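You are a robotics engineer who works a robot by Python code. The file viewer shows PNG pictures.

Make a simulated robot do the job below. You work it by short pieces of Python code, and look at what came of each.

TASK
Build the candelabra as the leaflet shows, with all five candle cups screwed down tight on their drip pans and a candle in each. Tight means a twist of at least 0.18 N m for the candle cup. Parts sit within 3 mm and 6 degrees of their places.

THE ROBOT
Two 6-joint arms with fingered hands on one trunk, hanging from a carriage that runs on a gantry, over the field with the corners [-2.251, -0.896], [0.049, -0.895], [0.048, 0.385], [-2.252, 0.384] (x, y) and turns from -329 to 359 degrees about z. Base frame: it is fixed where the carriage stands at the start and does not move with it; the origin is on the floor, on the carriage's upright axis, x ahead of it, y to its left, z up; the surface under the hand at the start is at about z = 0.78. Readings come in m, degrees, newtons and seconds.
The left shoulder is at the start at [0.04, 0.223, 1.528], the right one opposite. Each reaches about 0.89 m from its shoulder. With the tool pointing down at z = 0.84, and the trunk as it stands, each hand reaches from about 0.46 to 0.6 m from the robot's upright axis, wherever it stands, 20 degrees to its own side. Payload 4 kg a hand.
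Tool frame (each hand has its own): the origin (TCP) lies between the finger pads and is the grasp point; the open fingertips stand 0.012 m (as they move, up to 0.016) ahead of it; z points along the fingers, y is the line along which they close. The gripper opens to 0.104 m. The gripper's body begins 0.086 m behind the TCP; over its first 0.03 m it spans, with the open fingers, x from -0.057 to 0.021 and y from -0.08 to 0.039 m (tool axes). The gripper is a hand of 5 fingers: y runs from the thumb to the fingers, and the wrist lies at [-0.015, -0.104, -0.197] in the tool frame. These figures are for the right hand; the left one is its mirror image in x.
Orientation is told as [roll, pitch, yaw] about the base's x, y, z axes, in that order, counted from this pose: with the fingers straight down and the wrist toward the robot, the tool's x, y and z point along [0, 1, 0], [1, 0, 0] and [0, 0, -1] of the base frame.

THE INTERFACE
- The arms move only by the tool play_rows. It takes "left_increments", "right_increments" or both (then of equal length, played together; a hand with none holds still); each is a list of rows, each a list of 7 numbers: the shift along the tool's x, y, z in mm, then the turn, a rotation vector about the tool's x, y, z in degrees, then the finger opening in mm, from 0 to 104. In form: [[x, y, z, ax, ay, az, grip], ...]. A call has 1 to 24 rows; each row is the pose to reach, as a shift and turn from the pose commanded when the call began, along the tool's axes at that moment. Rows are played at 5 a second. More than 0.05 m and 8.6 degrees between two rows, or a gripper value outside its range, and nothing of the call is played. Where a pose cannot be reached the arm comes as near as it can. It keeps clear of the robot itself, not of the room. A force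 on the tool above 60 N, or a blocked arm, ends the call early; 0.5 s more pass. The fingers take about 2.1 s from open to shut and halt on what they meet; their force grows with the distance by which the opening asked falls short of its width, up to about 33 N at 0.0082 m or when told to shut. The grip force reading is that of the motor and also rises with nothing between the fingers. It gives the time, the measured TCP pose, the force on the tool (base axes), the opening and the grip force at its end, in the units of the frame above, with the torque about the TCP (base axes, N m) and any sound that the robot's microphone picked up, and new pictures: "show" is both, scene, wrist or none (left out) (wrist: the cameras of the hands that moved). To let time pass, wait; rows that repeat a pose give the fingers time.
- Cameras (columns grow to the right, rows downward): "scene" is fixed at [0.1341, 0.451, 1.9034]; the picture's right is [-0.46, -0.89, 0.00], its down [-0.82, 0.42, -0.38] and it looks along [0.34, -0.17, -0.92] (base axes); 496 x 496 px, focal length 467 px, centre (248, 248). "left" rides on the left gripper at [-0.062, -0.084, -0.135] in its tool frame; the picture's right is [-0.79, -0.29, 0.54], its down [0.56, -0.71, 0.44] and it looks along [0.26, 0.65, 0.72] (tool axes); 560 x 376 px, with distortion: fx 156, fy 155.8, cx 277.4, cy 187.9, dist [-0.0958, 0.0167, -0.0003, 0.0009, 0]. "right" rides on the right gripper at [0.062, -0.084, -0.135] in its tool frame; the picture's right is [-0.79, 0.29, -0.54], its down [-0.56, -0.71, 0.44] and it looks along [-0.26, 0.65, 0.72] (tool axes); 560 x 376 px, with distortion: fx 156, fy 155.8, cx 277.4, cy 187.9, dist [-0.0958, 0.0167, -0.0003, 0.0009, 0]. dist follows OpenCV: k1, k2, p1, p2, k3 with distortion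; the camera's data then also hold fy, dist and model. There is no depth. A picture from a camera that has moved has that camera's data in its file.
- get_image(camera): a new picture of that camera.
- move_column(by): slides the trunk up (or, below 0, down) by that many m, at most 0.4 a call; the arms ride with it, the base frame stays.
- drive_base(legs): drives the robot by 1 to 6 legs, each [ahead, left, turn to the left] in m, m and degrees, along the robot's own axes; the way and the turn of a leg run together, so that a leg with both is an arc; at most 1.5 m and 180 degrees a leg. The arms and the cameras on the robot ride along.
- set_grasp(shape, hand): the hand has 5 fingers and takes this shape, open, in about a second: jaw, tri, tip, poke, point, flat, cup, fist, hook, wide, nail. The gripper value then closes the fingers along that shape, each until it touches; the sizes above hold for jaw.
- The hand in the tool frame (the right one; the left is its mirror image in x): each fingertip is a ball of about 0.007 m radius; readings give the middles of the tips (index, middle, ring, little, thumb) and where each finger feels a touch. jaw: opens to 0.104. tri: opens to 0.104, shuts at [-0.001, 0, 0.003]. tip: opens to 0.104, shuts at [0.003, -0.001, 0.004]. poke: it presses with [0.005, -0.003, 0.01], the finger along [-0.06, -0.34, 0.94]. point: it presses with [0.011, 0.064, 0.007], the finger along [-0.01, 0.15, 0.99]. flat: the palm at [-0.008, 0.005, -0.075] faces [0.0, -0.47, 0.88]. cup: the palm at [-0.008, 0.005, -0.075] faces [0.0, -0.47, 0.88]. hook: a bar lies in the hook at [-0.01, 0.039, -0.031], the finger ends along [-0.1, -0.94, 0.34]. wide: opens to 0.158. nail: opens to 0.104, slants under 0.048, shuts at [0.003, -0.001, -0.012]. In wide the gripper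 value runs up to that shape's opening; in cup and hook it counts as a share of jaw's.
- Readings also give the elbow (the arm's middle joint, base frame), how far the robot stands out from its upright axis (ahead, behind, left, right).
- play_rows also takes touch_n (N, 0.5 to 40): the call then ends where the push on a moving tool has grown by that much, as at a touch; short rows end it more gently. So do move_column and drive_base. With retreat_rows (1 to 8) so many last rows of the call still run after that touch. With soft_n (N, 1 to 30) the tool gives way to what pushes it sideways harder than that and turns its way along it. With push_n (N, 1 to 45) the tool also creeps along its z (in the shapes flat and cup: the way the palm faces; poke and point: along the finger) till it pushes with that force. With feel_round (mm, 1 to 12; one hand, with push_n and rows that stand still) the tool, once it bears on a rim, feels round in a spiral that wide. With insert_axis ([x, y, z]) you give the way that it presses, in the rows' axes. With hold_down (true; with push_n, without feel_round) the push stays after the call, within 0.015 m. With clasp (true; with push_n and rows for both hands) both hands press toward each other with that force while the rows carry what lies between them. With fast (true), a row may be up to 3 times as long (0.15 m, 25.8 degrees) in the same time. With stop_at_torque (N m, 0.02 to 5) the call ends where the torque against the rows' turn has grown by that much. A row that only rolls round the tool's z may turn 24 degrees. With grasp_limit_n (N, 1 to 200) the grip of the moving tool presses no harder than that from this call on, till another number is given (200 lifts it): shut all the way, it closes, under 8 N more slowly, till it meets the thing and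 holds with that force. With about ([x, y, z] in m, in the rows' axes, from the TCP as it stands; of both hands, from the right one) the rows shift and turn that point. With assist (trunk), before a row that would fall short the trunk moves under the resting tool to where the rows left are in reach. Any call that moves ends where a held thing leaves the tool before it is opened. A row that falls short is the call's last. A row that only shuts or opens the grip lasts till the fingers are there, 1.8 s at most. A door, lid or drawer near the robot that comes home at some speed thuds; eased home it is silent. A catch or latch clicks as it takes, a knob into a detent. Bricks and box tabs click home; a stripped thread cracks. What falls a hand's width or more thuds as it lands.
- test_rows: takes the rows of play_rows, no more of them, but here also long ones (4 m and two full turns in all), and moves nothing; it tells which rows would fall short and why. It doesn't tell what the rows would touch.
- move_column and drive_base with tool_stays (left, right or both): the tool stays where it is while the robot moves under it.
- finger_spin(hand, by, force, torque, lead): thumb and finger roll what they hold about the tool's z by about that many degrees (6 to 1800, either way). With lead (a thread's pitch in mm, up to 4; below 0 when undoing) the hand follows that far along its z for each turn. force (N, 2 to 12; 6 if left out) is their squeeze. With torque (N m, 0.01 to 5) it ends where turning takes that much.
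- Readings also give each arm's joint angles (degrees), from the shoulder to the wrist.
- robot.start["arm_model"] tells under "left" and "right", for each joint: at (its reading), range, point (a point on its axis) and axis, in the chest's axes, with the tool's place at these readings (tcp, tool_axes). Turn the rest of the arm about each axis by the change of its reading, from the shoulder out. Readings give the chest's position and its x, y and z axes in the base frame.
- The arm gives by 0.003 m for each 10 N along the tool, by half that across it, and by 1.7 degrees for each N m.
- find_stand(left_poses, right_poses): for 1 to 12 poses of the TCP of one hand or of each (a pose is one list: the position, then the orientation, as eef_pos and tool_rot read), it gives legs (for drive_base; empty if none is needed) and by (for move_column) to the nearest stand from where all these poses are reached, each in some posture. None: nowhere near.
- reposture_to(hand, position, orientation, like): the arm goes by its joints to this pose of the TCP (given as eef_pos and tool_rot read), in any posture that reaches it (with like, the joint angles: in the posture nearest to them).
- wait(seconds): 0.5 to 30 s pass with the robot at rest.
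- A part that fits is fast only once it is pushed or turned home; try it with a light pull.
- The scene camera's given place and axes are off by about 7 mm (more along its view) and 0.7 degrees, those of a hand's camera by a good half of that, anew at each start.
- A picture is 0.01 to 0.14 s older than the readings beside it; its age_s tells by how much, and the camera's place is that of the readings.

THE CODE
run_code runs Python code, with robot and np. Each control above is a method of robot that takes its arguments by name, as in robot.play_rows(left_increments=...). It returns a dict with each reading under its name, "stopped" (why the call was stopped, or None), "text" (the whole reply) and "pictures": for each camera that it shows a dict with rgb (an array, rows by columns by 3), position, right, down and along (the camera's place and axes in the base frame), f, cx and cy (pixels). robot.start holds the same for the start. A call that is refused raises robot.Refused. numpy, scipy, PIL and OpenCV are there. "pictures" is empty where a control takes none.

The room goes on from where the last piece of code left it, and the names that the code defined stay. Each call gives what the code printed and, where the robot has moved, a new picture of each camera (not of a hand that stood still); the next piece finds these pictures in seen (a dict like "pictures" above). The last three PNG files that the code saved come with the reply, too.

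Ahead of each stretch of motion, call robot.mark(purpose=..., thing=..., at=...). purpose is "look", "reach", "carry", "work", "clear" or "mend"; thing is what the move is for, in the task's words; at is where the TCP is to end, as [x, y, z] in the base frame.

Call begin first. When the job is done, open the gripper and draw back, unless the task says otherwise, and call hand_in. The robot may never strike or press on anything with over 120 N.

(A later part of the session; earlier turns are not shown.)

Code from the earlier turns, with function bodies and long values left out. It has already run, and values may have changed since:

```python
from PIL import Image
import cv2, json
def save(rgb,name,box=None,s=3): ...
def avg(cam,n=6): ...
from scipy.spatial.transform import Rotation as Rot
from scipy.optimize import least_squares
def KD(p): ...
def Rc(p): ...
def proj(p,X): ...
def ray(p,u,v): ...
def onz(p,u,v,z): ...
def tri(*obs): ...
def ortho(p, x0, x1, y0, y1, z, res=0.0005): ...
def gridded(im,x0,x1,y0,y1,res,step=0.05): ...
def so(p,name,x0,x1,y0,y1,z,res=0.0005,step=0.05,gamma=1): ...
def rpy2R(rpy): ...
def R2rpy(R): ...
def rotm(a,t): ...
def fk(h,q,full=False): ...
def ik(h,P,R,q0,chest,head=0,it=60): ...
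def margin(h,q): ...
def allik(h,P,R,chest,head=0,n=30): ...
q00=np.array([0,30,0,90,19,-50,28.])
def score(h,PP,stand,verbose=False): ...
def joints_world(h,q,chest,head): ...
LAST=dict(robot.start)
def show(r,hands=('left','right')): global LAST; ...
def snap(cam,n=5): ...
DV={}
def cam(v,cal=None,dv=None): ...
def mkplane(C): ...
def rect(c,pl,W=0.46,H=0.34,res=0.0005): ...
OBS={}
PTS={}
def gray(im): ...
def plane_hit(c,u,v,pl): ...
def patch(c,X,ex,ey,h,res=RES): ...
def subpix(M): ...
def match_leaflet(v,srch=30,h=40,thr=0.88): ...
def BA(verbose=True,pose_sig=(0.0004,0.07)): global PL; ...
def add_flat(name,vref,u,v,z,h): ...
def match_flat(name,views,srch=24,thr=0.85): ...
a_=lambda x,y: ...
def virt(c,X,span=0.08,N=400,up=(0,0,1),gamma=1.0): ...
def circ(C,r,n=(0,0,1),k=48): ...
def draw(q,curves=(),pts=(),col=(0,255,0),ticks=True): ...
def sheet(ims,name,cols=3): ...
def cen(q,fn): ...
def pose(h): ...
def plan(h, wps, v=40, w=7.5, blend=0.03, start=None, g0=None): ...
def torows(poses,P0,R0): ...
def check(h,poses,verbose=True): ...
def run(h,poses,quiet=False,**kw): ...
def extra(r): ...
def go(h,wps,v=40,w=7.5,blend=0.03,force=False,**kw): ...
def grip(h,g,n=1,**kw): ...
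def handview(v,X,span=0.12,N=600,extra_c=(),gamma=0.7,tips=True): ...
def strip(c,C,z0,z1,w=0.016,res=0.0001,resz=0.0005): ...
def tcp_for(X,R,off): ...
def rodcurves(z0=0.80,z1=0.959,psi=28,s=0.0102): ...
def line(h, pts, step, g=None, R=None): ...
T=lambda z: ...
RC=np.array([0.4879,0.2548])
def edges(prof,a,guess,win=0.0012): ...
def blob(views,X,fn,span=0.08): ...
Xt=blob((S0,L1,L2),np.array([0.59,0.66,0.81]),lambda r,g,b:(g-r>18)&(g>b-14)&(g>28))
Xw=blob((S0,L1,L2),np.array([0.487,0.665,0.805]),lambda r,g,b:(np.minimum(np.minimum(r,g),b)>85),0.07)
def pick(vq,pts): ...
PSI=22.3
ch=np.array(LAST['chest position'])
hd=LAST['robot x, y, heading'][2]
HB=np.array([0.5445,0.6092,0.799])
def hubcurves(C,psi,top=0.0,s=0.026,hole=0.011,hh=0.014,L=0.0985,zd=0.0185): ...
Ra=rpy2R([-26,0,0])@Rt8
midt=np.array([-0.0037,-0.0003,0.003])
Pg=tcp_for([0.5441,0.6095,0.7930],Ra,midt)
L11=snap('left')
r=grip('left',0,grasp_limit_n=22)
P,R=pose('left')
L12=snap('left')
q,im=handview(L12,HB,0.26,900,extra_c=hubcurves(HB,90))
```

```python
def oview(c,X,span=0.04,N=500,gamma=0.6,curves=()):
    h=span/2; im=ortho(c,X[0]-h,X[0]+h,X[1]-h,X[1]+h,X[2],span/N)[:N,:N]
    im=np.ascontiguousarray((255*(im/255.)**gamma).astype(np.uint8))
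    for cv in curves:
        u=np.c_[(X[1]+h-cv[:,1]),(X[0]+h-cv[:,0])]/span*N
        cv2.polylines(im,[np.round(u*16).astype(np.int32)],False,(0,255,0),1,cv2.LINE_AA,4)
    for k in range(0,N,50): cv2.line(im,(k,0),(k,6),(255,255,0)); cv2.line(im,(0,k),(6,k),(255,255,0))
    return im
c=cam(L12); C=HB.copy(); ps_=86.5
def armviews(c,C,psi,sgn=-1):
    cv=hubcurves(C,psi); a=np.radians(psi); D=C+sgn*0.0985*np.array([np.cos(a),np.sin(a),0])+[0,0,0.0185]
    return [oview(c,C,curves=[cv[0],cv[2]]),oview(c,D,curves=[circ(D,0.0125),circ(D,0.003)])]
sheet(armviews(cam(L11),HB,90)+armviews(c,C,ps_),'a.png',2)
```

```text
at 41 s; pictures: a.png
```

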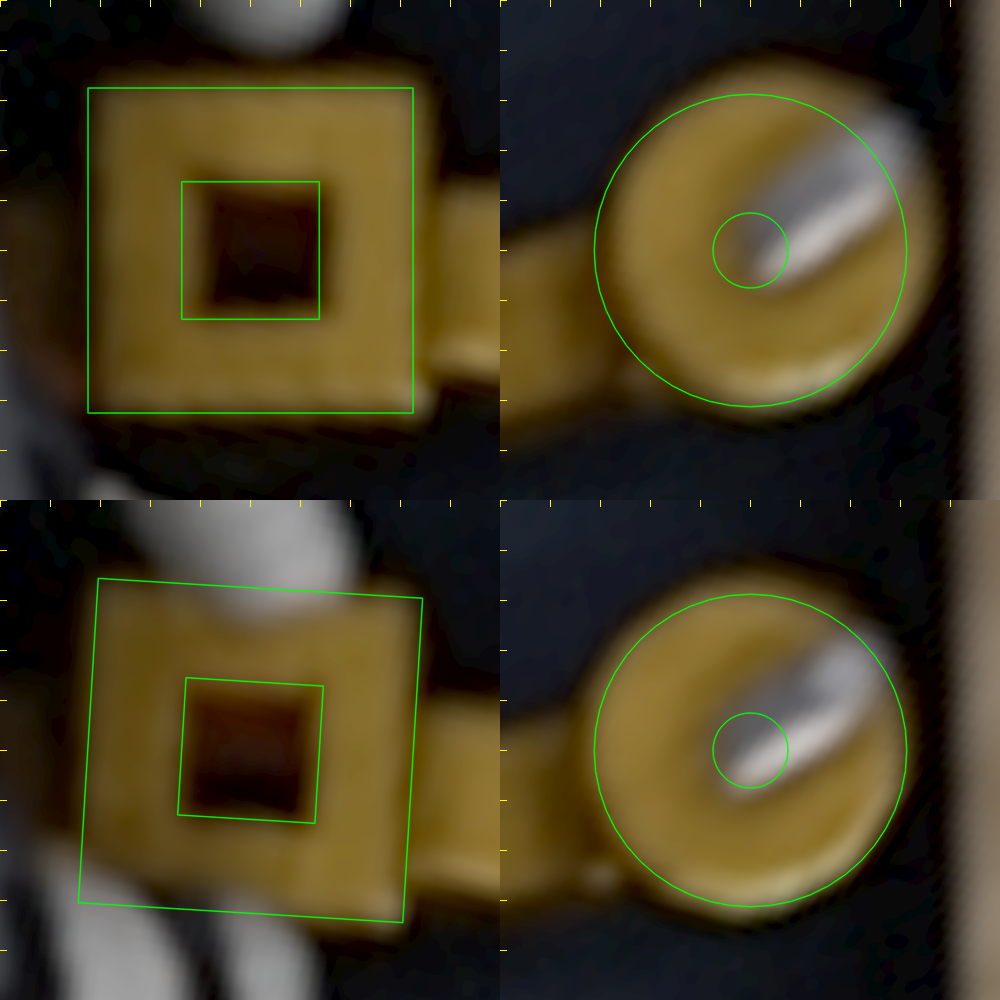

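```python
P,R=L12['tcp'],L12['R']; offA=R.T@(HB-P); psiA=86.7; RA0=R.copy()
Rz=lambda d:rotm([0,0,1],np.radians(d))
Rp=Rz(PSI+90-psiA)@RA0
TA=lambda z,d=(0,0):tcp_for([RC[0]+d[0],RC[1]+d[1],z],Rp,offA)
wps=[(P+[0,0,0.05],RA0,0),(np.array([0.535,0.53,0.945]),Rz(-4)@RA0,0),(TA(1.002)+[0.012,0.13,0],Rz(10)@RA0,0),(TA(0.995),Rp,0)]
ps=plan('left',wps,v=32,w=5,blend=0.03); check('left',ps)
q=np.array(LAST['left_joint angles'])
for p_,r_,g_ in ps:
    q,e=ik('left',p_,r_,q,ch,hd); w=joints_world('left',q,ch,hd); print(np.round(p_,3),np.round(q),np.round(w[2],2),np.round(w[4],2))
t_=robot.test_rows(left_increments=torows(ps+[(TA(0.87),Rp,0)],*pose('left'))); print(t_['text'])
```

```text
check n=17 margin 4 maxdq 13 min|q6| 19 err 0.0000 [-10. -19.   0. 116. -33. -66.  62.]
[0.545 0.615 0.808] [-16.  44.   0.  68.  81. -22.   1.] [0.19 0.66 1.19] [0.44 0.7  0.99]
[0.544 0.612 0.835] [-21.  47.   0.  76.  73. -20.  14.] [0.18 0.68 1.2 ] [0.44 0.7  1.01]
[0.543 0.601 0.861] [-26.  50.   0.  83.  64. -19.  27.] [0.17 0.69 1.22] [0.44 0.69 1.04]
[0.541 0.583 0.884] [-30.  52.   0.  89.  53. -19.  40.] [0.17 0.7  1.23] [0.44 0.67 1.06]
[0.539 0.564 0.906] [-33.  55.   0.  95.  44. -19.  52.] [0.17 0.71 1.25] [0.44 0.65 1.08]
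[0.536 0.544 0.928] [-36.  57.   0. 100.  36. -19.  62.] [0.17 0.72 1.26] [0.44 0.63 1.11]
[0.532 0.522 0.946] [-38.  58.   0. 104.  27. -22.  73.] [0.17 0.72 1.27] [0.43 0.61 1.12]
[0.526 0.496 0.958] [-38.  56.   0. 109.  20. -28.  80.] [0.16 0.72 1.26] [0.42 0.58 1.14]
[0.519 0.469 0.969] [-35.  51.   0. 114.  16. -36.  81.] [0.15 0.71 1.24] [0.41 0.55 1.15]
[0.511 0.442 0.979] [-32.  45.   0. 119.  13. -45.  80.] [0.13 0.69 1.21] [0.4  0.52 1.16]
[0.504 0.415 0.99 ] [-28.  36.   0. 123.   9. -54.  76.] [0.12 0.65 1.17] [0.39 0.49 1.17]
[0.499 0.387 0.996] [-23.  25.   0. 125.   4. -62.  71.] [0.1  0.6  1.13] [0.38 0.45 1.17]
[0.495 0.359 0.998] [-19.  13.   0. 125.  -3. -68.  66.] [0.08 0.53 1.11] [0.37 0.42 1.18]
[0.492 0.329 0.996] [-15.   2.   0. 123. -12. -70.  62.] [0.07 0.46 1.09] [0.37 0.38 1.17]
[0.489 0.299 0.995] [-12.  -8.   0. 120. -21. -69.  60.] [0.06 0.4  1.09] [0.36 0.34 1.17]
[0.487 0.271 0.993] [-11. -16.   0. 117. -29. -67.  61.] [0.05 0.35 1.1 ] [0.35 0.31 1.17]
[0.486 0.26  0.993] [-10. -19.   0. 116. -33. -66.  62.] [0.05 0.33 1.11] [0.35 0.29 1.17]
left hand would fall short: row 16, 17, 18 (row 16: the arm would meet the robot's body; short by 0.016 m and 2.0 degrees; another posture of the arm reaches the last pose; with assist the robot looks for a place from which the rows are in reach)
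left fingertips at the last pose, as now bent (base frame): [[0.501, 0.262, 0.866], [0.465, 0.286, 0.911], [0.453, 0.3, 0.912], [0.442, 0.312, 0.91], [0.468, 0.251, 0.866]]
at 41 s; pictures: scene
```

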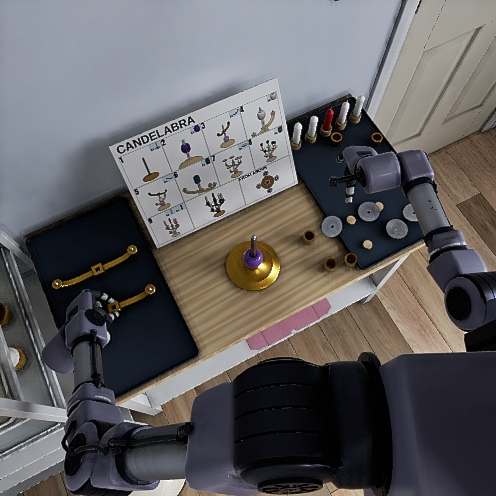

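```python
def score2(h,PP,stand,verbose=False,q0=q00):
    bx,by,hd,cz=stand; ms=[]
    for P,o in PP:
        R=rpy2R(o) if np.size(o)==3 else o
        q,e=ik(h,P,R,q0,np.array([bx,by,cz]),hd,it=20)
        ms.append(min(margin(h,q),abs(q[5]),(q[3]-12),q[1]+14) if e<1e-3 else -5-e*300)
    return np.round(ms) if verbose else min(ms)
LP=[(TA(0.995),Rp),(TA(0.87),Rp),([*Xw[:2],0.805],[-26,0,0]),([*RC,1.0],[-26,0,-15]),([0.6545,0.609,0.795],[0,0,0]),([0.6545,0.609,0.87],[0,0,0]),([*RC,0.99],[0,0,PSI-90]),([*RC,0.91],[0,0,PSI-90]),([*Xt[:2],0.815],[0,0,0]),([*RC,1.0],[0,0,-30])]
res=[]
for bx in (-0.04,-0.01,0.02,0.045):
  for by in (0.12,0.15,0.18,0.21,0.24):
    for hd_ in (-20,-26,-32,-38):
        res.append((score2('left',LP,(bx,by,hd_,1.4328)),(bx,by,hd_,1.4328)))
res.sort(reverse=True)
for s,stn in res[:10]: print(stn,score2('left',LP,stn,True))
```

```text
(-0.01, 0.24, -38, 1.4328) [ 9. 12. 30. 16. 18. 23. 18. 31. 11. 16.]
(-0.01, 0.21, -38, 1.4328) [17. 16. 17. 16. 17. 19. 17. 30.  9. 14.]
(-0.01, 0.21, -32, 1.4328) [ 8. 11. 10. 18. 22. 28. 20. 33. 17. 17.]
(-0.01, 0.18, -26, 1.4328) [ 8. 10. 21. 20. 11. 33. 23. 32. 23. 19.]
(0.045, 0.15, -26, 1.4328) [ 7. 11. 17. 12. 23. 27. 14. 27. 17. 10.]
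(-0.04, 0.24, -32, 1.4328) [ 7. 10. 19. 23. 23. 33. 27. 31. 22. 19.]
(0.045, 0.18, -32, 1.4328) [ 6. 10. 20. 11. 18. 20. 11. 24.  9.  9.]
(0.02, 0.21, -38, 1.4328) [11. 13. 27. 13. 15. 16. 13. 26.  5. 10.]
(0.02, 0.24, -38, 1.4328) [ 3.  8. 24. 13. 17. 21. 14. 27.  8. 12.]
(0.02, 0.15, -20, 1.4328) [ 3.  8.  8. 18.  8. 36. 22. 28. 27. 16.]
at 41 s; pictures: none, as the robot has not moved
```

```python
def leg_to(x,y,h):
    x0,y0,h0=LAST['robot x, y, heading']; t=np.radians(h-h0)
    d=Rz(-h0-(h-h0)/2)@np.array([x-x0,y-y0,0]); s=np.sinc(t/2/np.pi)
    return [round(float(d[0]/s),4),round(float(d[1]/s),4),round(float(h-h0),2)]
robot.mark(purpose='carry',thing='first arm',at=list(TA(0.869)))
P,R=pose('left')
r=go('left',[(P+[0,0,0.05],RA0,0),(np.array([0.52,0.51,0.975]),Rz(2)@RA0,0)],v=32,w=5)
if not r['stopped']:
    r=robot.drive_base(legs=[leg_to(-0.005,0.185,-30)]); show(r); extra(r)
L13=snap('left')
def inhand(v): 
    return v['tcp']+v['R']@offA
P,R=pose('left'); C=inhand(L13); psi=psiA+Rot.from_matrix(R@RA0.T).as_rotvec(degrees=True)[2]
print(C,psi,Rot.from_matrix(R@RA0.T).as_rotvec(degrees=True))
sheet(armviews(cam(L13),C,psi),'a.png',2)
```

```text
check n=9 margin 18 maxdq 16 min|q6| 18 err 0.0000 [-48.  67.   0. 108.   0. -21. 111.]
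t 43.7 stopped None base [-0.0144, 0.2407, -26.0] chest [-0.0126, 0.2396, 1.4328]
  left [0.517, 0.5116, 0.9766] [-25.3, 3.6, 9.2] F [0.5, -0.8, -2.8] M [0.01, 0.03, -0.03] gap 0.0182 gf 22.2 q [-51.2, 71.2, 0.0, 107.0, -7.7, -18.8, 122.2]
   > left_touch: [[-0.006, 0.0111, 0.0042], -, -, -, [-0.001, -0.0136, 0.0024]]
   > left joints allow a turn about the tool's z of: [0.0, -100.0]
t 44.9 stopped None base [-0.005, 0.1837, -29.8] chest [-0.0032, 0.1833, 1.4328]
  left [0.5454, 0.4178, 0.9754] [-25.5, 3.5, 5.6] F [0.5, 0.3, -2.3] M [0.06, -0.01, 0.03] gap 0.0182 gf 21.9 q [-50.9, 70.6, 0.0, 107.1, -7.3, -19.1, 121.6]
  right [0.5363, -0.1287, 0.8927] [0.1, 0.0, -29.9] F [0.9, -0.2, 0.2] M [0.03, 0.02, 0.0] gap 0.1036 gf 0.1 q [29.3, -15.2, 0.0, 54.1, 159.5, 48.0, -168.1]
   > left_touch: [[-0.0058, 0.0109, 0.0045], -, -, -, [-0.0006, -0.013, 0.001]]
[0.5449977  0.41201051 0.9778    ] 84.7 [-2.90479905e-15 -2.68126172e-16 -2.00000000e+00]
at 45 s; pictures: scene, right, left, a.png
```

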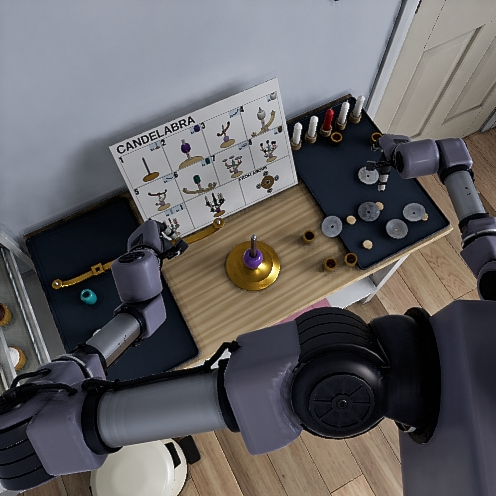

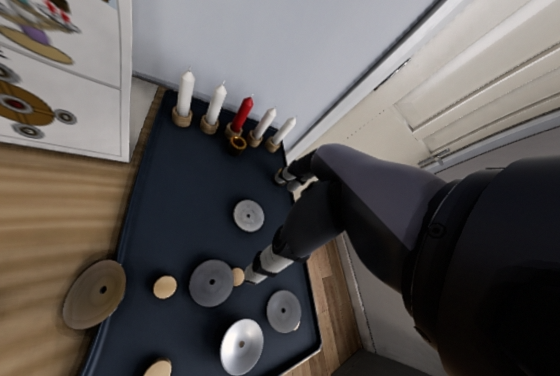

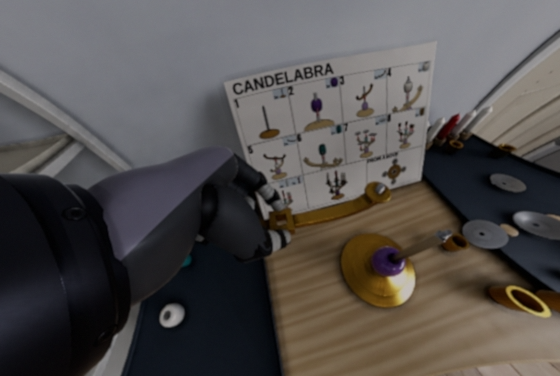

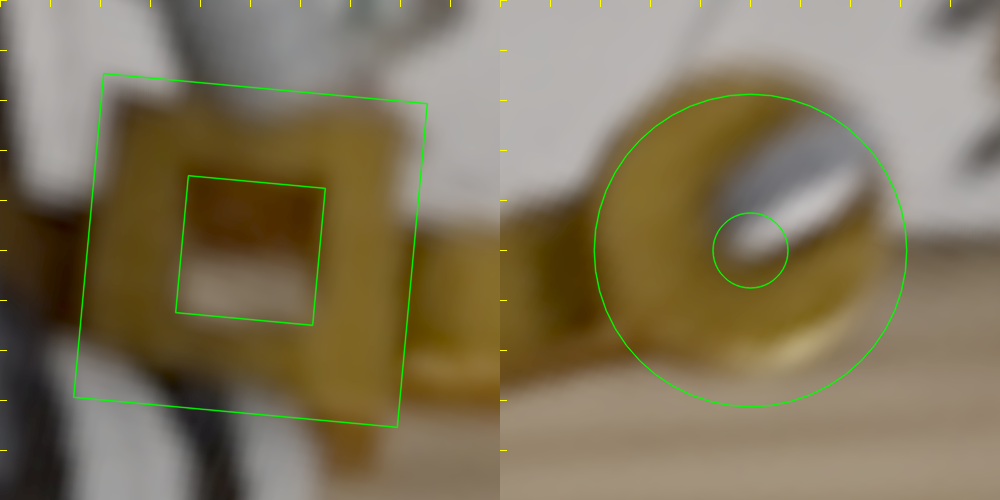

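```python
R3=snap('right'); S6=snap('scene')
def check(h,poses,verbose=True):
    q=np.array(LAST[h+'_joint angles']); ch=np.array(LAST['chest position']); hd=LAST['robot x, y, heading'][2]; mm=99; dq=0; worst=0; s6=99; rack=9; q2m=99; q2M=-99
    for P,R,g in poses:
        q2,e=ik(h,P,R,q,ch,hd); dq=max(dq,np.abs(q2-q).max()); q=q2; mm=min(mm,margin(h,q)); worst=max(worst,e); s6=min(s6,abs(q[5])); q2m=min(q2m,q[1]); q2M=max(q2M,q[1])
        w=joints_world(h,q,ch,hd)[2:]; w=np.r_[w,[(w[1]+w[2])/2]]
        rack=min(rack,np.hypot(np.maximum(0,0.35-w[:,0]),np.maximum(0,0.80-w[:,1])).min())
    if verbose: print('check n=%d margin %.0f maxdq %.0f min|q6| %.0f q2 %.0f..%.0f rack %.2f err %.4f'%(len(poses),mm,dq,s6,q2m,q2M,rack,worst),np.round(q))
    return worst<1e-3 and mm>1.5 and dq<35 and rack>0.075
psiA=87.8; Rp=Rz(PSI+90-psiA)@RA0
P,R=pose('left')
r=go('left',[(TA(1.001)+[0.02,0.075,0],Rz(12)@RA0,0),(TA(0.994),Rp,0)],v=26,w=4.5)
L14=snap('left'); print(match_leaflet(L13,12),match_leaflet(L14,12),match_leaflet(R3,12))
P,R=pose('left'); C=inhand(L14); rv=Rot.from_matrix(R@RA0.T).as_rotvec(degrees=True); psi=psiA+rv[2]
print(C,psi,rv)
sheet(armviews(cam(L14),C,psi),'a.png',2)
q,im=handview(L14,C-[0,0,0.03],0.16,800,extra_c=rodcurves(0.86,psi=PSI,s=0.0095)+[circ([*RC,0.9715],0.003)],tips=False); Image.fromarray(im).save('b.png')
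```

```text
check n=9 margin 17 maxdq 11 min|q6| 24 q2 -2..66 rack 0.18 err 0.0000 [-19.  -2.   0. 124. -22. -69.  71.]
t 47.2 stopped None base [-0.0049, 0.1835, -29.8] chest [-0.0031, 0.1833, 1.4329]
  left [0.4849, 0.2593, 0.993] [-25.4, 3.6, 32.0] F [0.0, 0.0, -2.0] M [0.03, -0.02, 0.0] gap 0.0182 gf 22.3 q [-19.5, -2.3, 0.0, 124.8, -21.8, -69.5, 70.9]
   > left_touch: [[-0.0063, 0.011, 0.0042], -, -, -, [-0.0008, -0.0133, 0.0018]]
   > left joints allow a turn about the tool's z of: [210.0, -60.0]
30 29 0
[0.48711905 0.25393385 0.99539171] 112.19379560470301 [ 0.06048959  0.12886795 24.3937956 ]
at 47 s; pictures: scene, left, a.png, b.png
```

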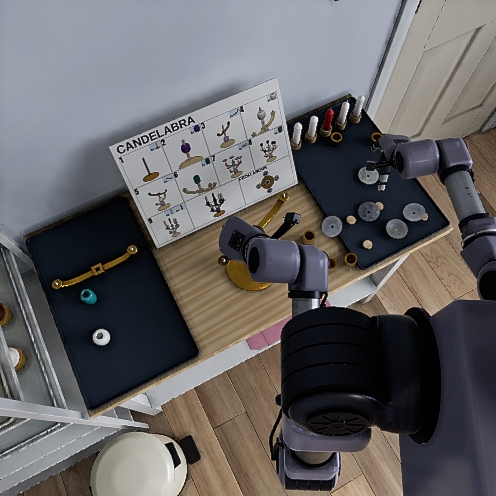

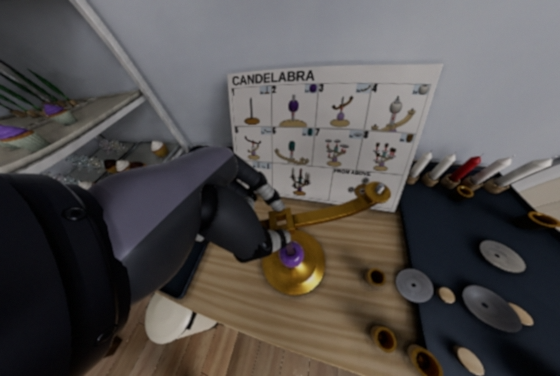

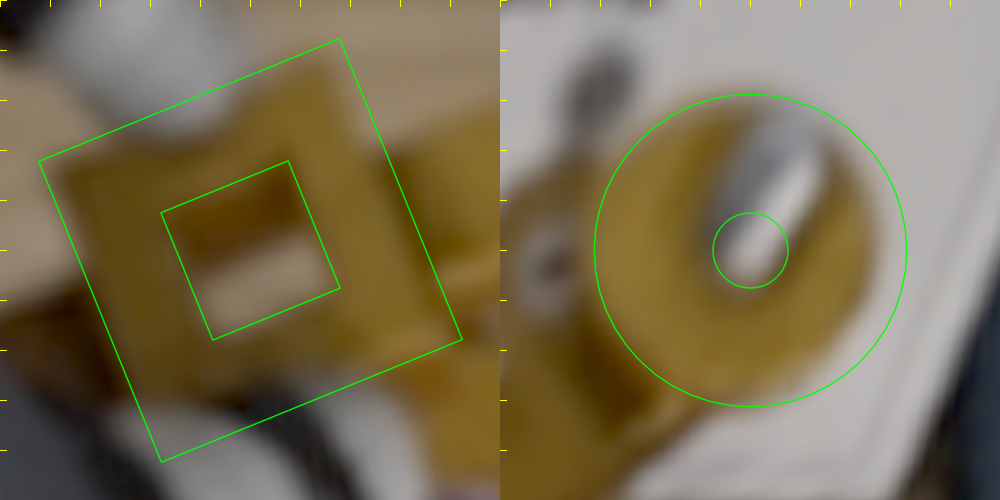

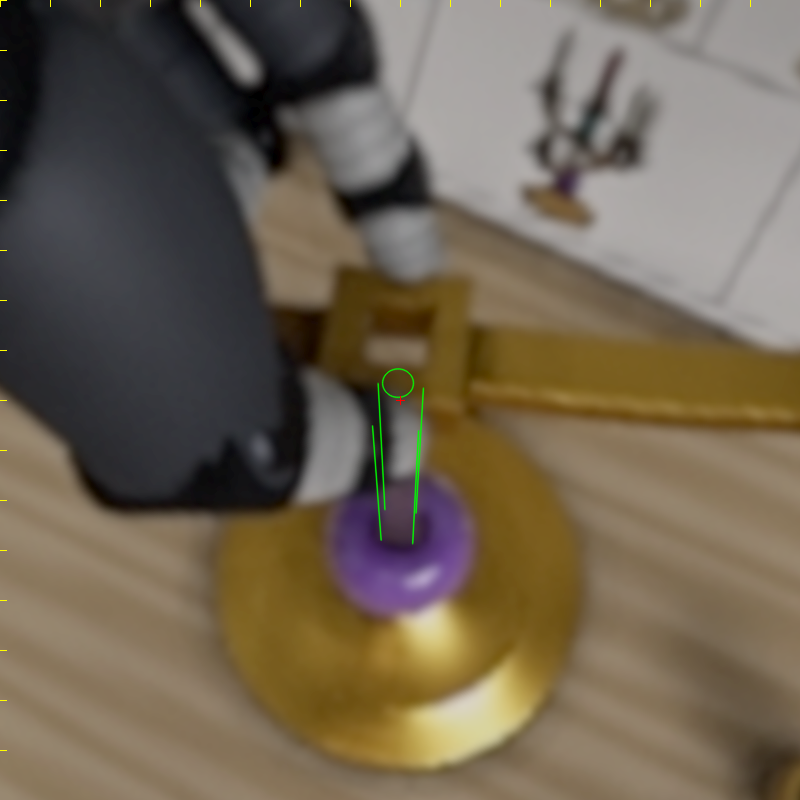

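```python
def refine(v,flats=('pan1','st1','st2','pan4'),thr=0.9,sig=(0.0009,0.1)):
    n=match_leaflet(v,12)
    for k in flats: match_flat(k,[v],thr=thr)
    ks=[k for k in OBS if v['id'] in OBS[k] and k in PTS and len(OBS[k])>2]
    if not ks: return
    X=np.array([PTS[k] for k in ks]); o=np.array([OBS[k][v['id']] for k in ks])
    s=least_squares(lambda d:np.r_[((proj(cam(v,dv=d),X)-o[:,:2])/o[:,2:]).ravel(),d[:3]/sig[0],d[3:]/np.radians(sig[1])],np.zeros(6),x_scale=0.001,loss='soft_l1',f_scale=2)
    DV[v['id']]=s.x; print('refined',len(ks),np.round(s.x[:3]*1e3,1),np.round(np.degrees(s.x[3:]),2))
def vpose(v):
    d=DV.get(v['id'],np.zeros(6)); return v['tcp']+d[:3],Rot.from_rotvec(d[3:]).as_matrix()@v['R']
refine(L13); refine(L14)
Pv,Rv=vpose(L14); C=Pv+Rv@offA; print(C)
P,R=pose('left'); d=np.r_[RC-C[:2],0]
r=run('left',line('left',[P+d+[0,0,-0.005],P+d+[0,0,0.9765-C[2]]],4),touch_n=3.5)
L15=snap('left'); refine(L15); Pv,Rv=vpose(L15); C=Pv+Rv@offA; print(C)
c=cam(L15); q=virt(c,C,0.045,700,gamma=0.6)
Image.fromarray(draw(q,[hubcurves(C,112.3)[2],circ([*RC,0.9712],0.003)])).save('a.png')
```

```text
refined 31 [-0.7 -0.1  0.5] [-0.11  0.05  0.04]
refined 31 [-0.7  0.1 -1.1] [-0.11  0.06 -0.04]
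[0.48644365 0.25406448 0.99426805]
t 48.9 stopped None base [-0.005, 0.1835, -29.8] chest [-0.0031, 0.1833, 1.4328]
  left [0.4849, 0.2615, 0.9741] [-25.4, 3.7, 32.0] F [-0.1, -0.6, -2.7] M [0.03, 0.03, 0.0] gap 0.0182 gf 21.6 q [-20.0, -1.6, 0.0, 121.6, -21.9, -66.2, 72.6]
   > left_touch: [[-0.0057, 0.0108, 0.0045], -, -, -, [-0.0014, -0.0129, 0.0016]]
   > left joints allow a turn about the tool's z of: [210.0, -60.0]
refined 31 [ 1.  -1.7  0.1] [-0.1  -0.02 -0.09]
[0.48815725 0.2544852  0.97662729]
at 49 s; pictures: scene, left, a.png
```

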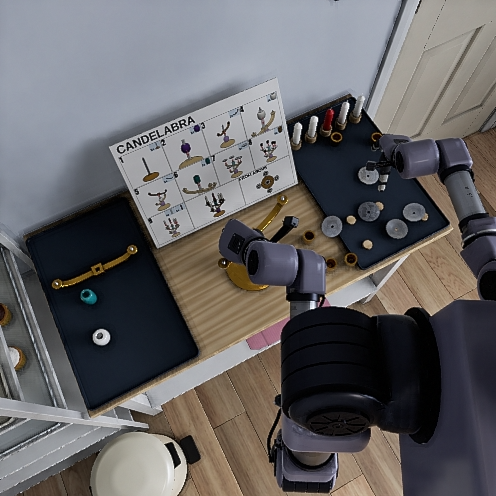

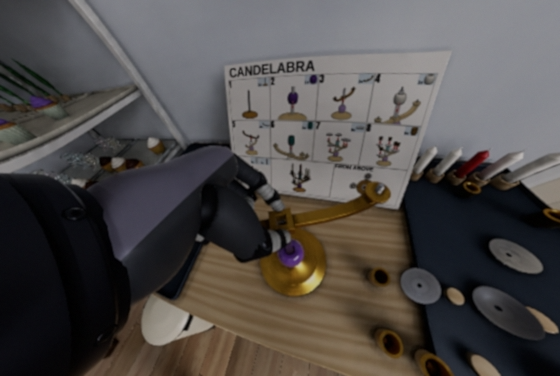

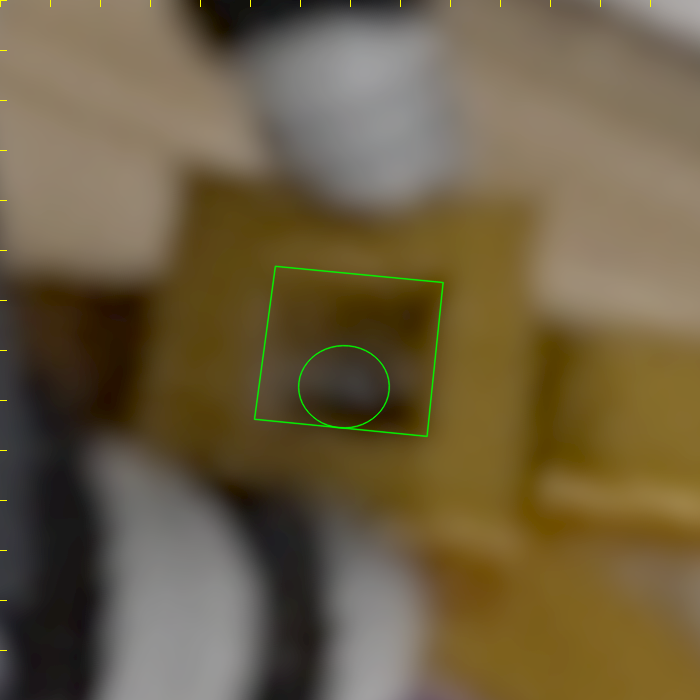

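```python
P,R=pose('left'); d=np.r_[RC-C[:2],0]
r=run('left',line('left',[P+d+[0,0,-0.002],P+d+[0,0,-0.008],P+d+[0,0,-0.03]],3),touch_n=4,soft_n=2)
L16=snap('left'); refine(L16); Pv,Rv=vpose(L16); C=Pv+Rv@offA; print(C)
q,im=handview(L16,C,0.24,800,extra_c=hubcurves(C,112.3)+rodcurves(C[2],psi=PSI,s=0.0095),tips=False); Image.fromarray(im).save('a.png')
```

```text
t 50.0 stopped stopped in row 4 (left hand): the force on the tool changed by as much as was asked; the commanded pose now lies on the row's line, as far along as the tool got base [-0.0049, 0.1835, -29.8] chest [-0.0031, 0.1832, 1.4328]
  left [0.487, 0.2604, 0.9729] [-25.5, 3.8, 31.9] F [-0.7, -1.4, -1.8] M [-0.06, 0.03, 0.01] gap 0.0177 gf 22.1 q [-20.1, -1.7, 0.0, 121.4, -21.9, -65.9, 72.8]
   > left_touch: [[-0.0059, 0.0107, 0.0034], -, -, -, [0.0016, -0.0123, 0.0025]]
   > left joints allow a turn about the tool's z of: [210.0, -60.0]
   > stopped in row 4 (left hand): the force on the tool changed by as much as was asked; the commanded pose now lies on the row's line, as far along as the tool got
refined 32 [-0.7 -0.7 -0. ] [-0.03 -0.02 -0.04]
[0.48848867 0.25433607 0.97528475]
at 50 s; pictures: scene, a.png
```

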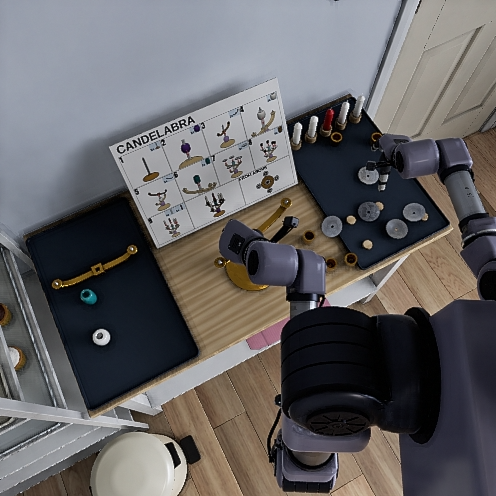

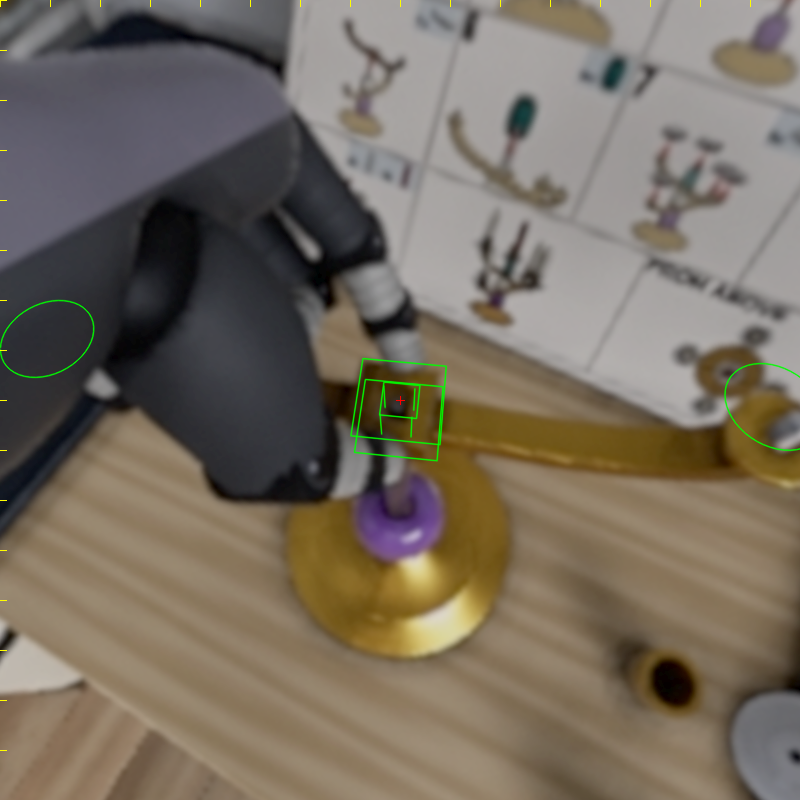

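```python
S7=snap('scene')
def endpos(C,psi,tilt,sgn):
    a=np.radians(psi); t=np.radians(tilt); ex=np.array([np.cos(a)*np.cos(t),np.sin(a)*np.cos(t),np.sin(t)]); ez=np.array([-np.cos(a)*np.sin(t),-np.sin(a)*np.sin(t),np.cos(t)])
    return C+sgn*0.0985*ex+0.0185*ez
psi=107.6; Dr=endpos(C,psi,0,-1); Dl=endpos(C,psi,0,1)
ims=[]
for c,X in((cam(L16),Dr),(cam(S7),Dr),(cam(S7),Dl)):
    ims.append(draw(virt(c,X,0.05,400,gamma=0.7),[circ(X,0.0125),circ(X+[0,0,0.012],0.003)]))
ims.append(draw(virt(cam(L16),C,0.045,400,gamma=0.6),[hubcurves(C,psi)[2],hubcurves(C,psi)[0],circ([*RC,0.9712],0.003)]))
ims.append(draw(virt(cam(L15),C,0.045,400,gamma=0.6),[hubcurves(C,112.3)[2],hubcurves(C,112.3)[0],circ([*RC,0.9712],0.003)]))
sheet(ims,'a.png',3)
```

```text
at 50 s; pictures: a.png
```

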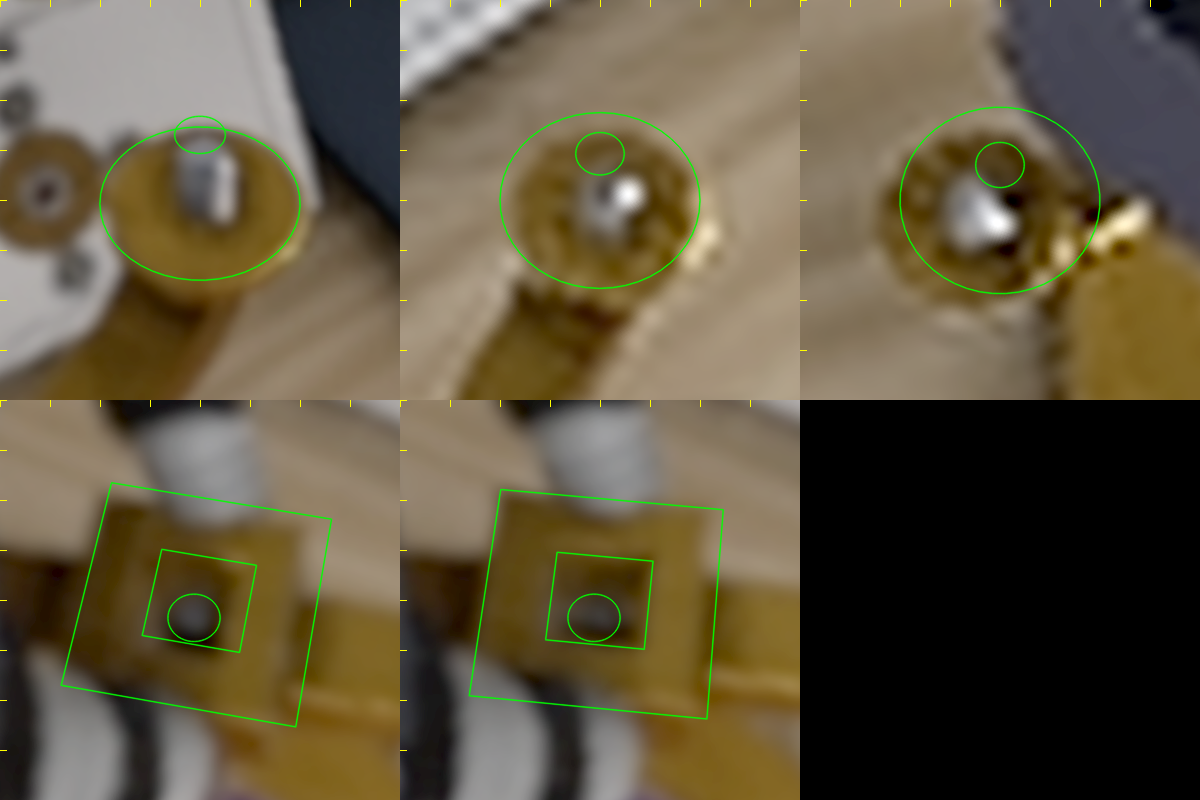

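```python
qs=[virt(c,X,0.05,400) for c,X in((cam(L16),Dr),(cam(S7),Dr),(cam(S7),Dl))]+[virt(cam(L16),C,0.045,400)]
def armpt(x,p):  # x: hub top xyz, yaw, tilt(left end up), roll
    Rm=Rz(x[3])@rotm([0,-1,0],np.radians(x[4]))@rotm([1,0,0],np.radians(x[5])); return x[:3]+Rm@np.array(p)
obs=[(qs[0],[-0.0985,0,0.0185],(206,211),3),(qs[0],[-0.0985,0,0.0295],(208,155),5),(qs[1],[-0.0985,0,0.0185],(208,215),6),(qs[1],[-0.0985,0,0.0295],(217,192),8),
     (qs[2],[0.0985,0,0.0185],(172,221),6),(qs[2],[0.0985,0,0.0295],(175,208),8),(qs[3],[0,0,0],(194,205),3)]
def fitarm(obs,x0):
    s=least_squares(lambda x:np.r_[np.concatenate([(proj(q,armpt(x,p))[0]-uv)/sg for q,p,uv,sg in obs]),(x[2]-x0[2])/0.0015],x0,x_scale=[1e-3]*3+[1]*3)
    print(np.round(s.x,4),'+-',np.round(np.sqrt(np.diag(np.linalg.inv(s.jac.T@s.jac))),4),np.round(s.fun,1)); return s.x
xa=fitarm(obs,np.r_[C,107.6,0,0])
# compare with the state before the touch
ims=[]
for v in (L12,L13,L14,L15,L16):
    im=Image.fromarray((255*(v['rgb']/255.)**0.7).astype(np.uint8)).crop((255,170,400,255)).resize((725,425),Image.LANCZOS); ims.append(np.array(im))
sheet(ims,'a.png',2)
```

```text
[  0.489    0.2557   0.972  105.9818  -3.7586  -4.7527] +- [5.0000e-04 2.0000e-04 7.0000e-04 3.0610e-01 6.6170e-01 1.2217e+00] [ 0.4 -0.4  0.3  0.3  0.3  0.3 -0.6 -1.2  0.6  0.5 -0.  -0.8 -0.9 -0.5
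 -2.2]
at 50 s; pictures: a.png
```

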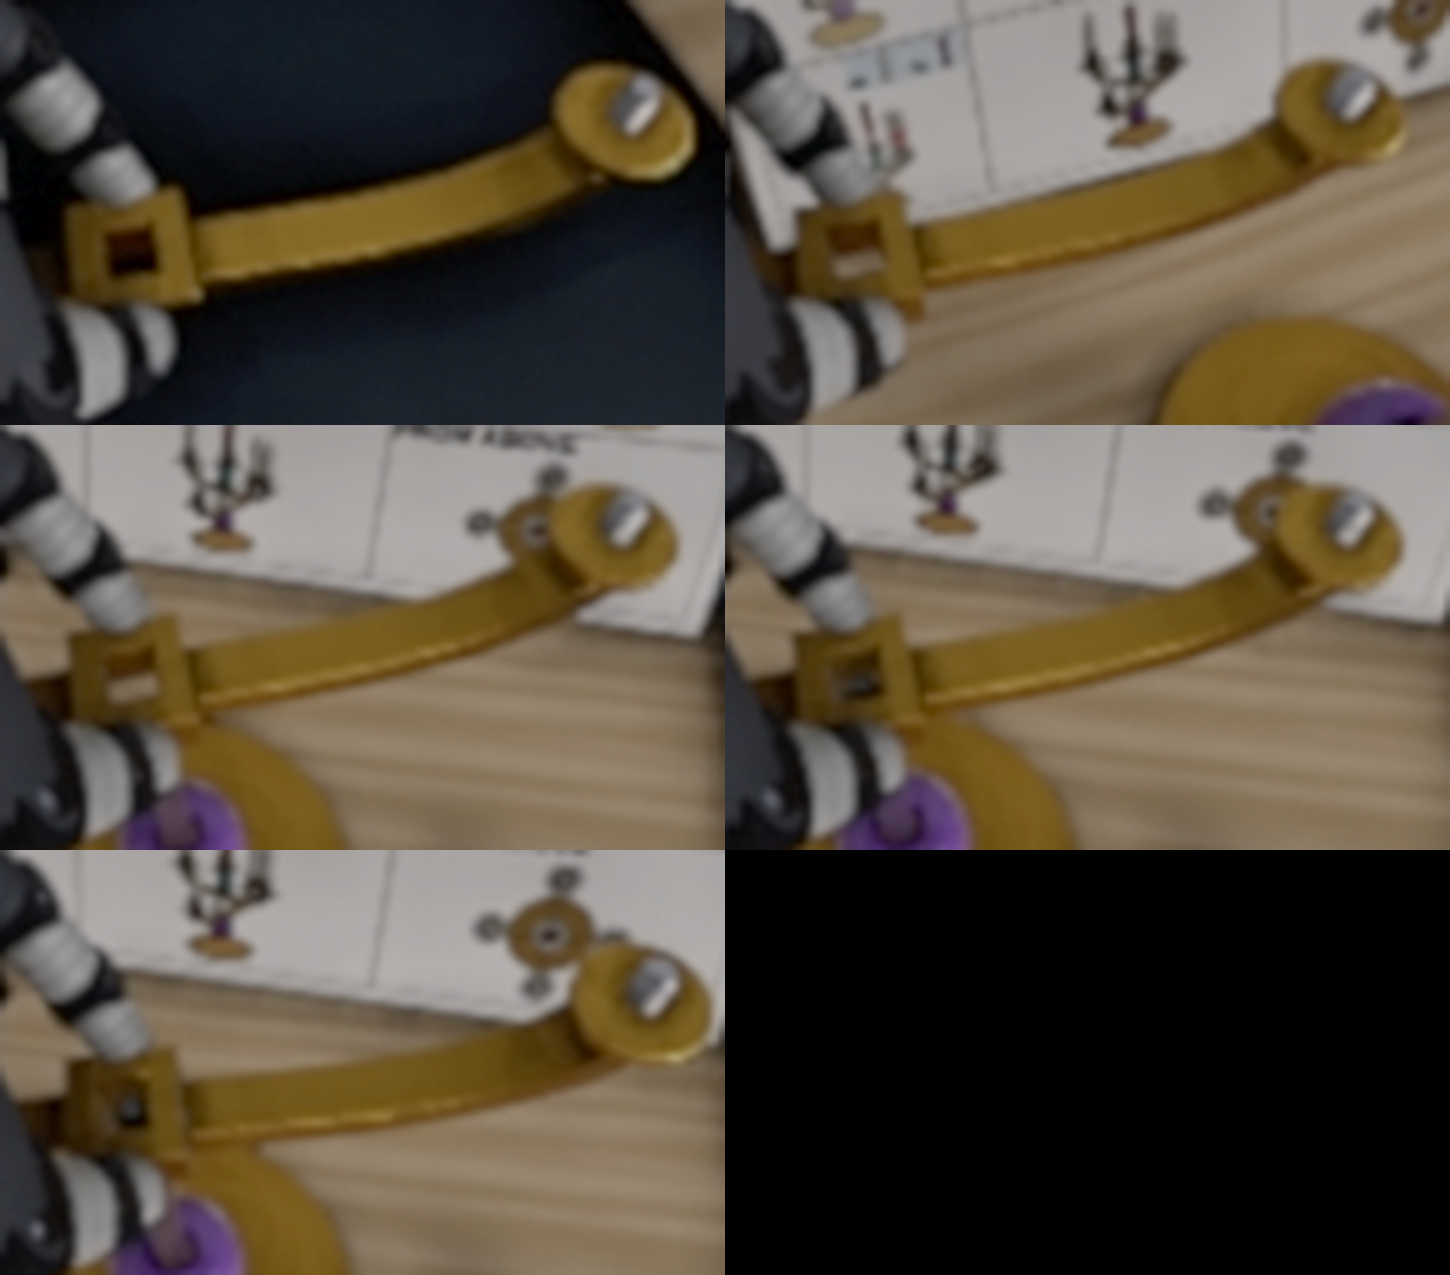

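```python
robot.mark(purpose='mend',thing='first arm',at=list(TA(0.869)))
P,R=pose('left')
r=run('left',[(P+[0,0,0.002],R,0)]*3,grasp_limit_n=30); print(r['left_fingertips'])
L17=snap('left'); S8=snap('scene'); refine(L17); Pv,Rv=vpose(L17); C=Pv+Rv@offA; print(C)
def armlook(vh,vs,x,name='a.png'):
    qs=[];ims=[]
    for c,p,sp in((cam(vh),[-0.0985,0,0.0185],0.05),(cam(vs),[-0.0985,0,0.0185],0.05),(cam(vs),[0.0985,0,0.0185],0.05),(cam(vh),[0,0,0],0.045)):
        q=virt(c,armpt(x,p),sp,500,gamma=0.7); qs.append(q); n=armpt(x,[0,0,1])-x[:3]
        if p[0]: cv=[circ(armpt(x,p),0.0125,n),circ(armpt(x,[p[0],0,0.0295]),0.003,n)]
        else:
            sq=np.array([[1,1],[1,-1],[-1,-1],[-1,1],[1,1]])/2
            cv=[np.array([armpt(x,[a*s,b*s,0]) for a,b in sq]) for s in(0.011,0.025)]+[circ([*RC,0.9712],0.003)]
        ims.append(draw(q,cv))
    sheet(ims,name,2); return qs
x=np.r_[C,106.5,-3,0]; qs=armlook(L17,S8,x)
```

```text
t 50.9 stopped None base [-0.0049, 0.1835, -29.8] chest [-0.003, 0.1829, 1.4329]
  left [0.4876, 0.2601, 0.9752] [-25.6, 3.8, 32.0] F [0.6, -3.4, -0.3] M [-0.02, 0.02, -0.01] gap 0.0153 gf 29.8 q [-19.9, -1.5, 0.0, 121.8, -21.7, -66.3, 72.7]
   > left_mean force: [0.77, -2.68, -1.09]
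   > left_touch: [[-0.0045, 0.0097, 0.0031], -, -, -, [0.0061, -0.0117, 0.0019]]
   > right_mean force: [0.03, -0.15, -0.35]
   > left joints allow a turn about the tool's z of: [210.0, -60.0]
[[-0.0065, 0.0126, 0.0038], [0.0105, -0.0018, -0.0578], [0.0266, -0.0043, -0.0662], [0.0434, -0.0067, -0.0693], [0.0083, -0.0158, 0.0012]]
refined 32 [-0.5 -0.9  0.3] [-0.03 -0.04 -0.1 ]
[0.48935892 0.25382572 0.97792833]
at 51 s; pictures: scene, a.png
```

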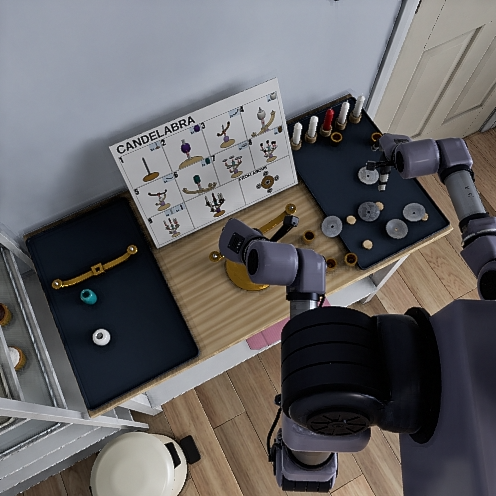

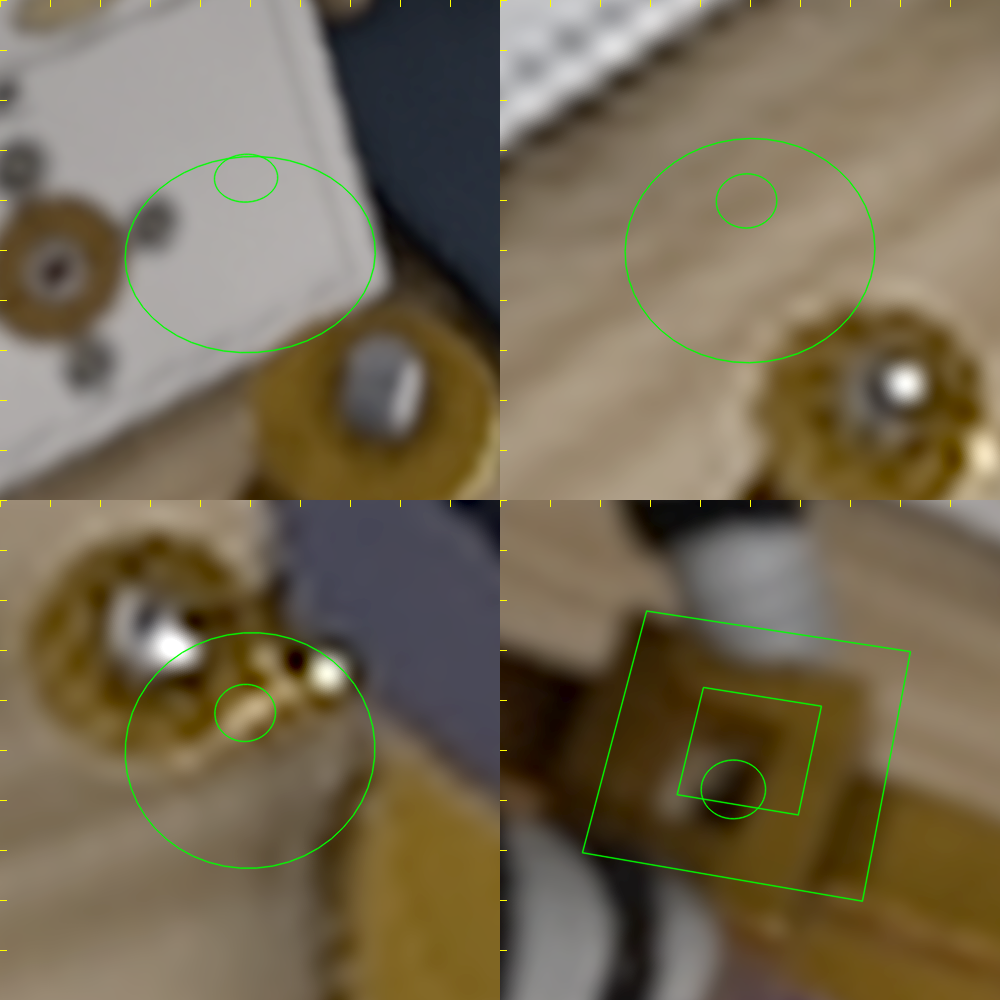

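```python
r=grip('left',0,n=3,grasp_limit_n=13)
L17=snap('left'); S8=snap('scene'); refine(L17); Pv,Rv=vpose(L17); C=Pv+Rv@offA; print(C)
x=np.r_[C,100,-3,0]; qs=armlook(L17,S8,x)
save((255*(L17['rgb']/255.)**0.7).astype(np.uint8),'b.png',(225,150,420,285),5)
```

```text
t 52.0 stopped None base [-0.0049, 0.1835, -29.8] chest [-0.0032, 0.1833, 1.4328]
  left [0.4868, 0.2609, 0.9746] [-25.4, 3.9, 31.8] F [-0.5, 0.7, -1.8] M [0.01, 0.02, 0.0] gap 0.016 gf 13.2 q [-20.0, -1.4, 0.0, 121.7, -21.8, -66.3, 72.7]
   > left_mean force: [0.03, -0.93, -1.65]
   > left_touch: [[-0.0059, 0.0113, 0.0035], -, -, -, [0.0015, -0.0133, 0.0035]]
   > right_mean force: [-0.09, -0.14, 0.07]
   > left joints allow a turn about the tool's z of: [210.0, -60.0]
  tips [[-0.0065, 0.0144, 0.0035], [0.0105, -0.0018, -0.0578], [0.0266, -0.0043, -0.0662], [0.0434, -0.0067, -0.0693], [0.002, -0.0182, 0.0029]]
refined 32 [-0.2  0.2  0.2] [ 0.01 -0.1   0.04]
[0.48881253 0.2557817  0.97723802]
at 52 s; pictures: scene, a.png, b.png
```

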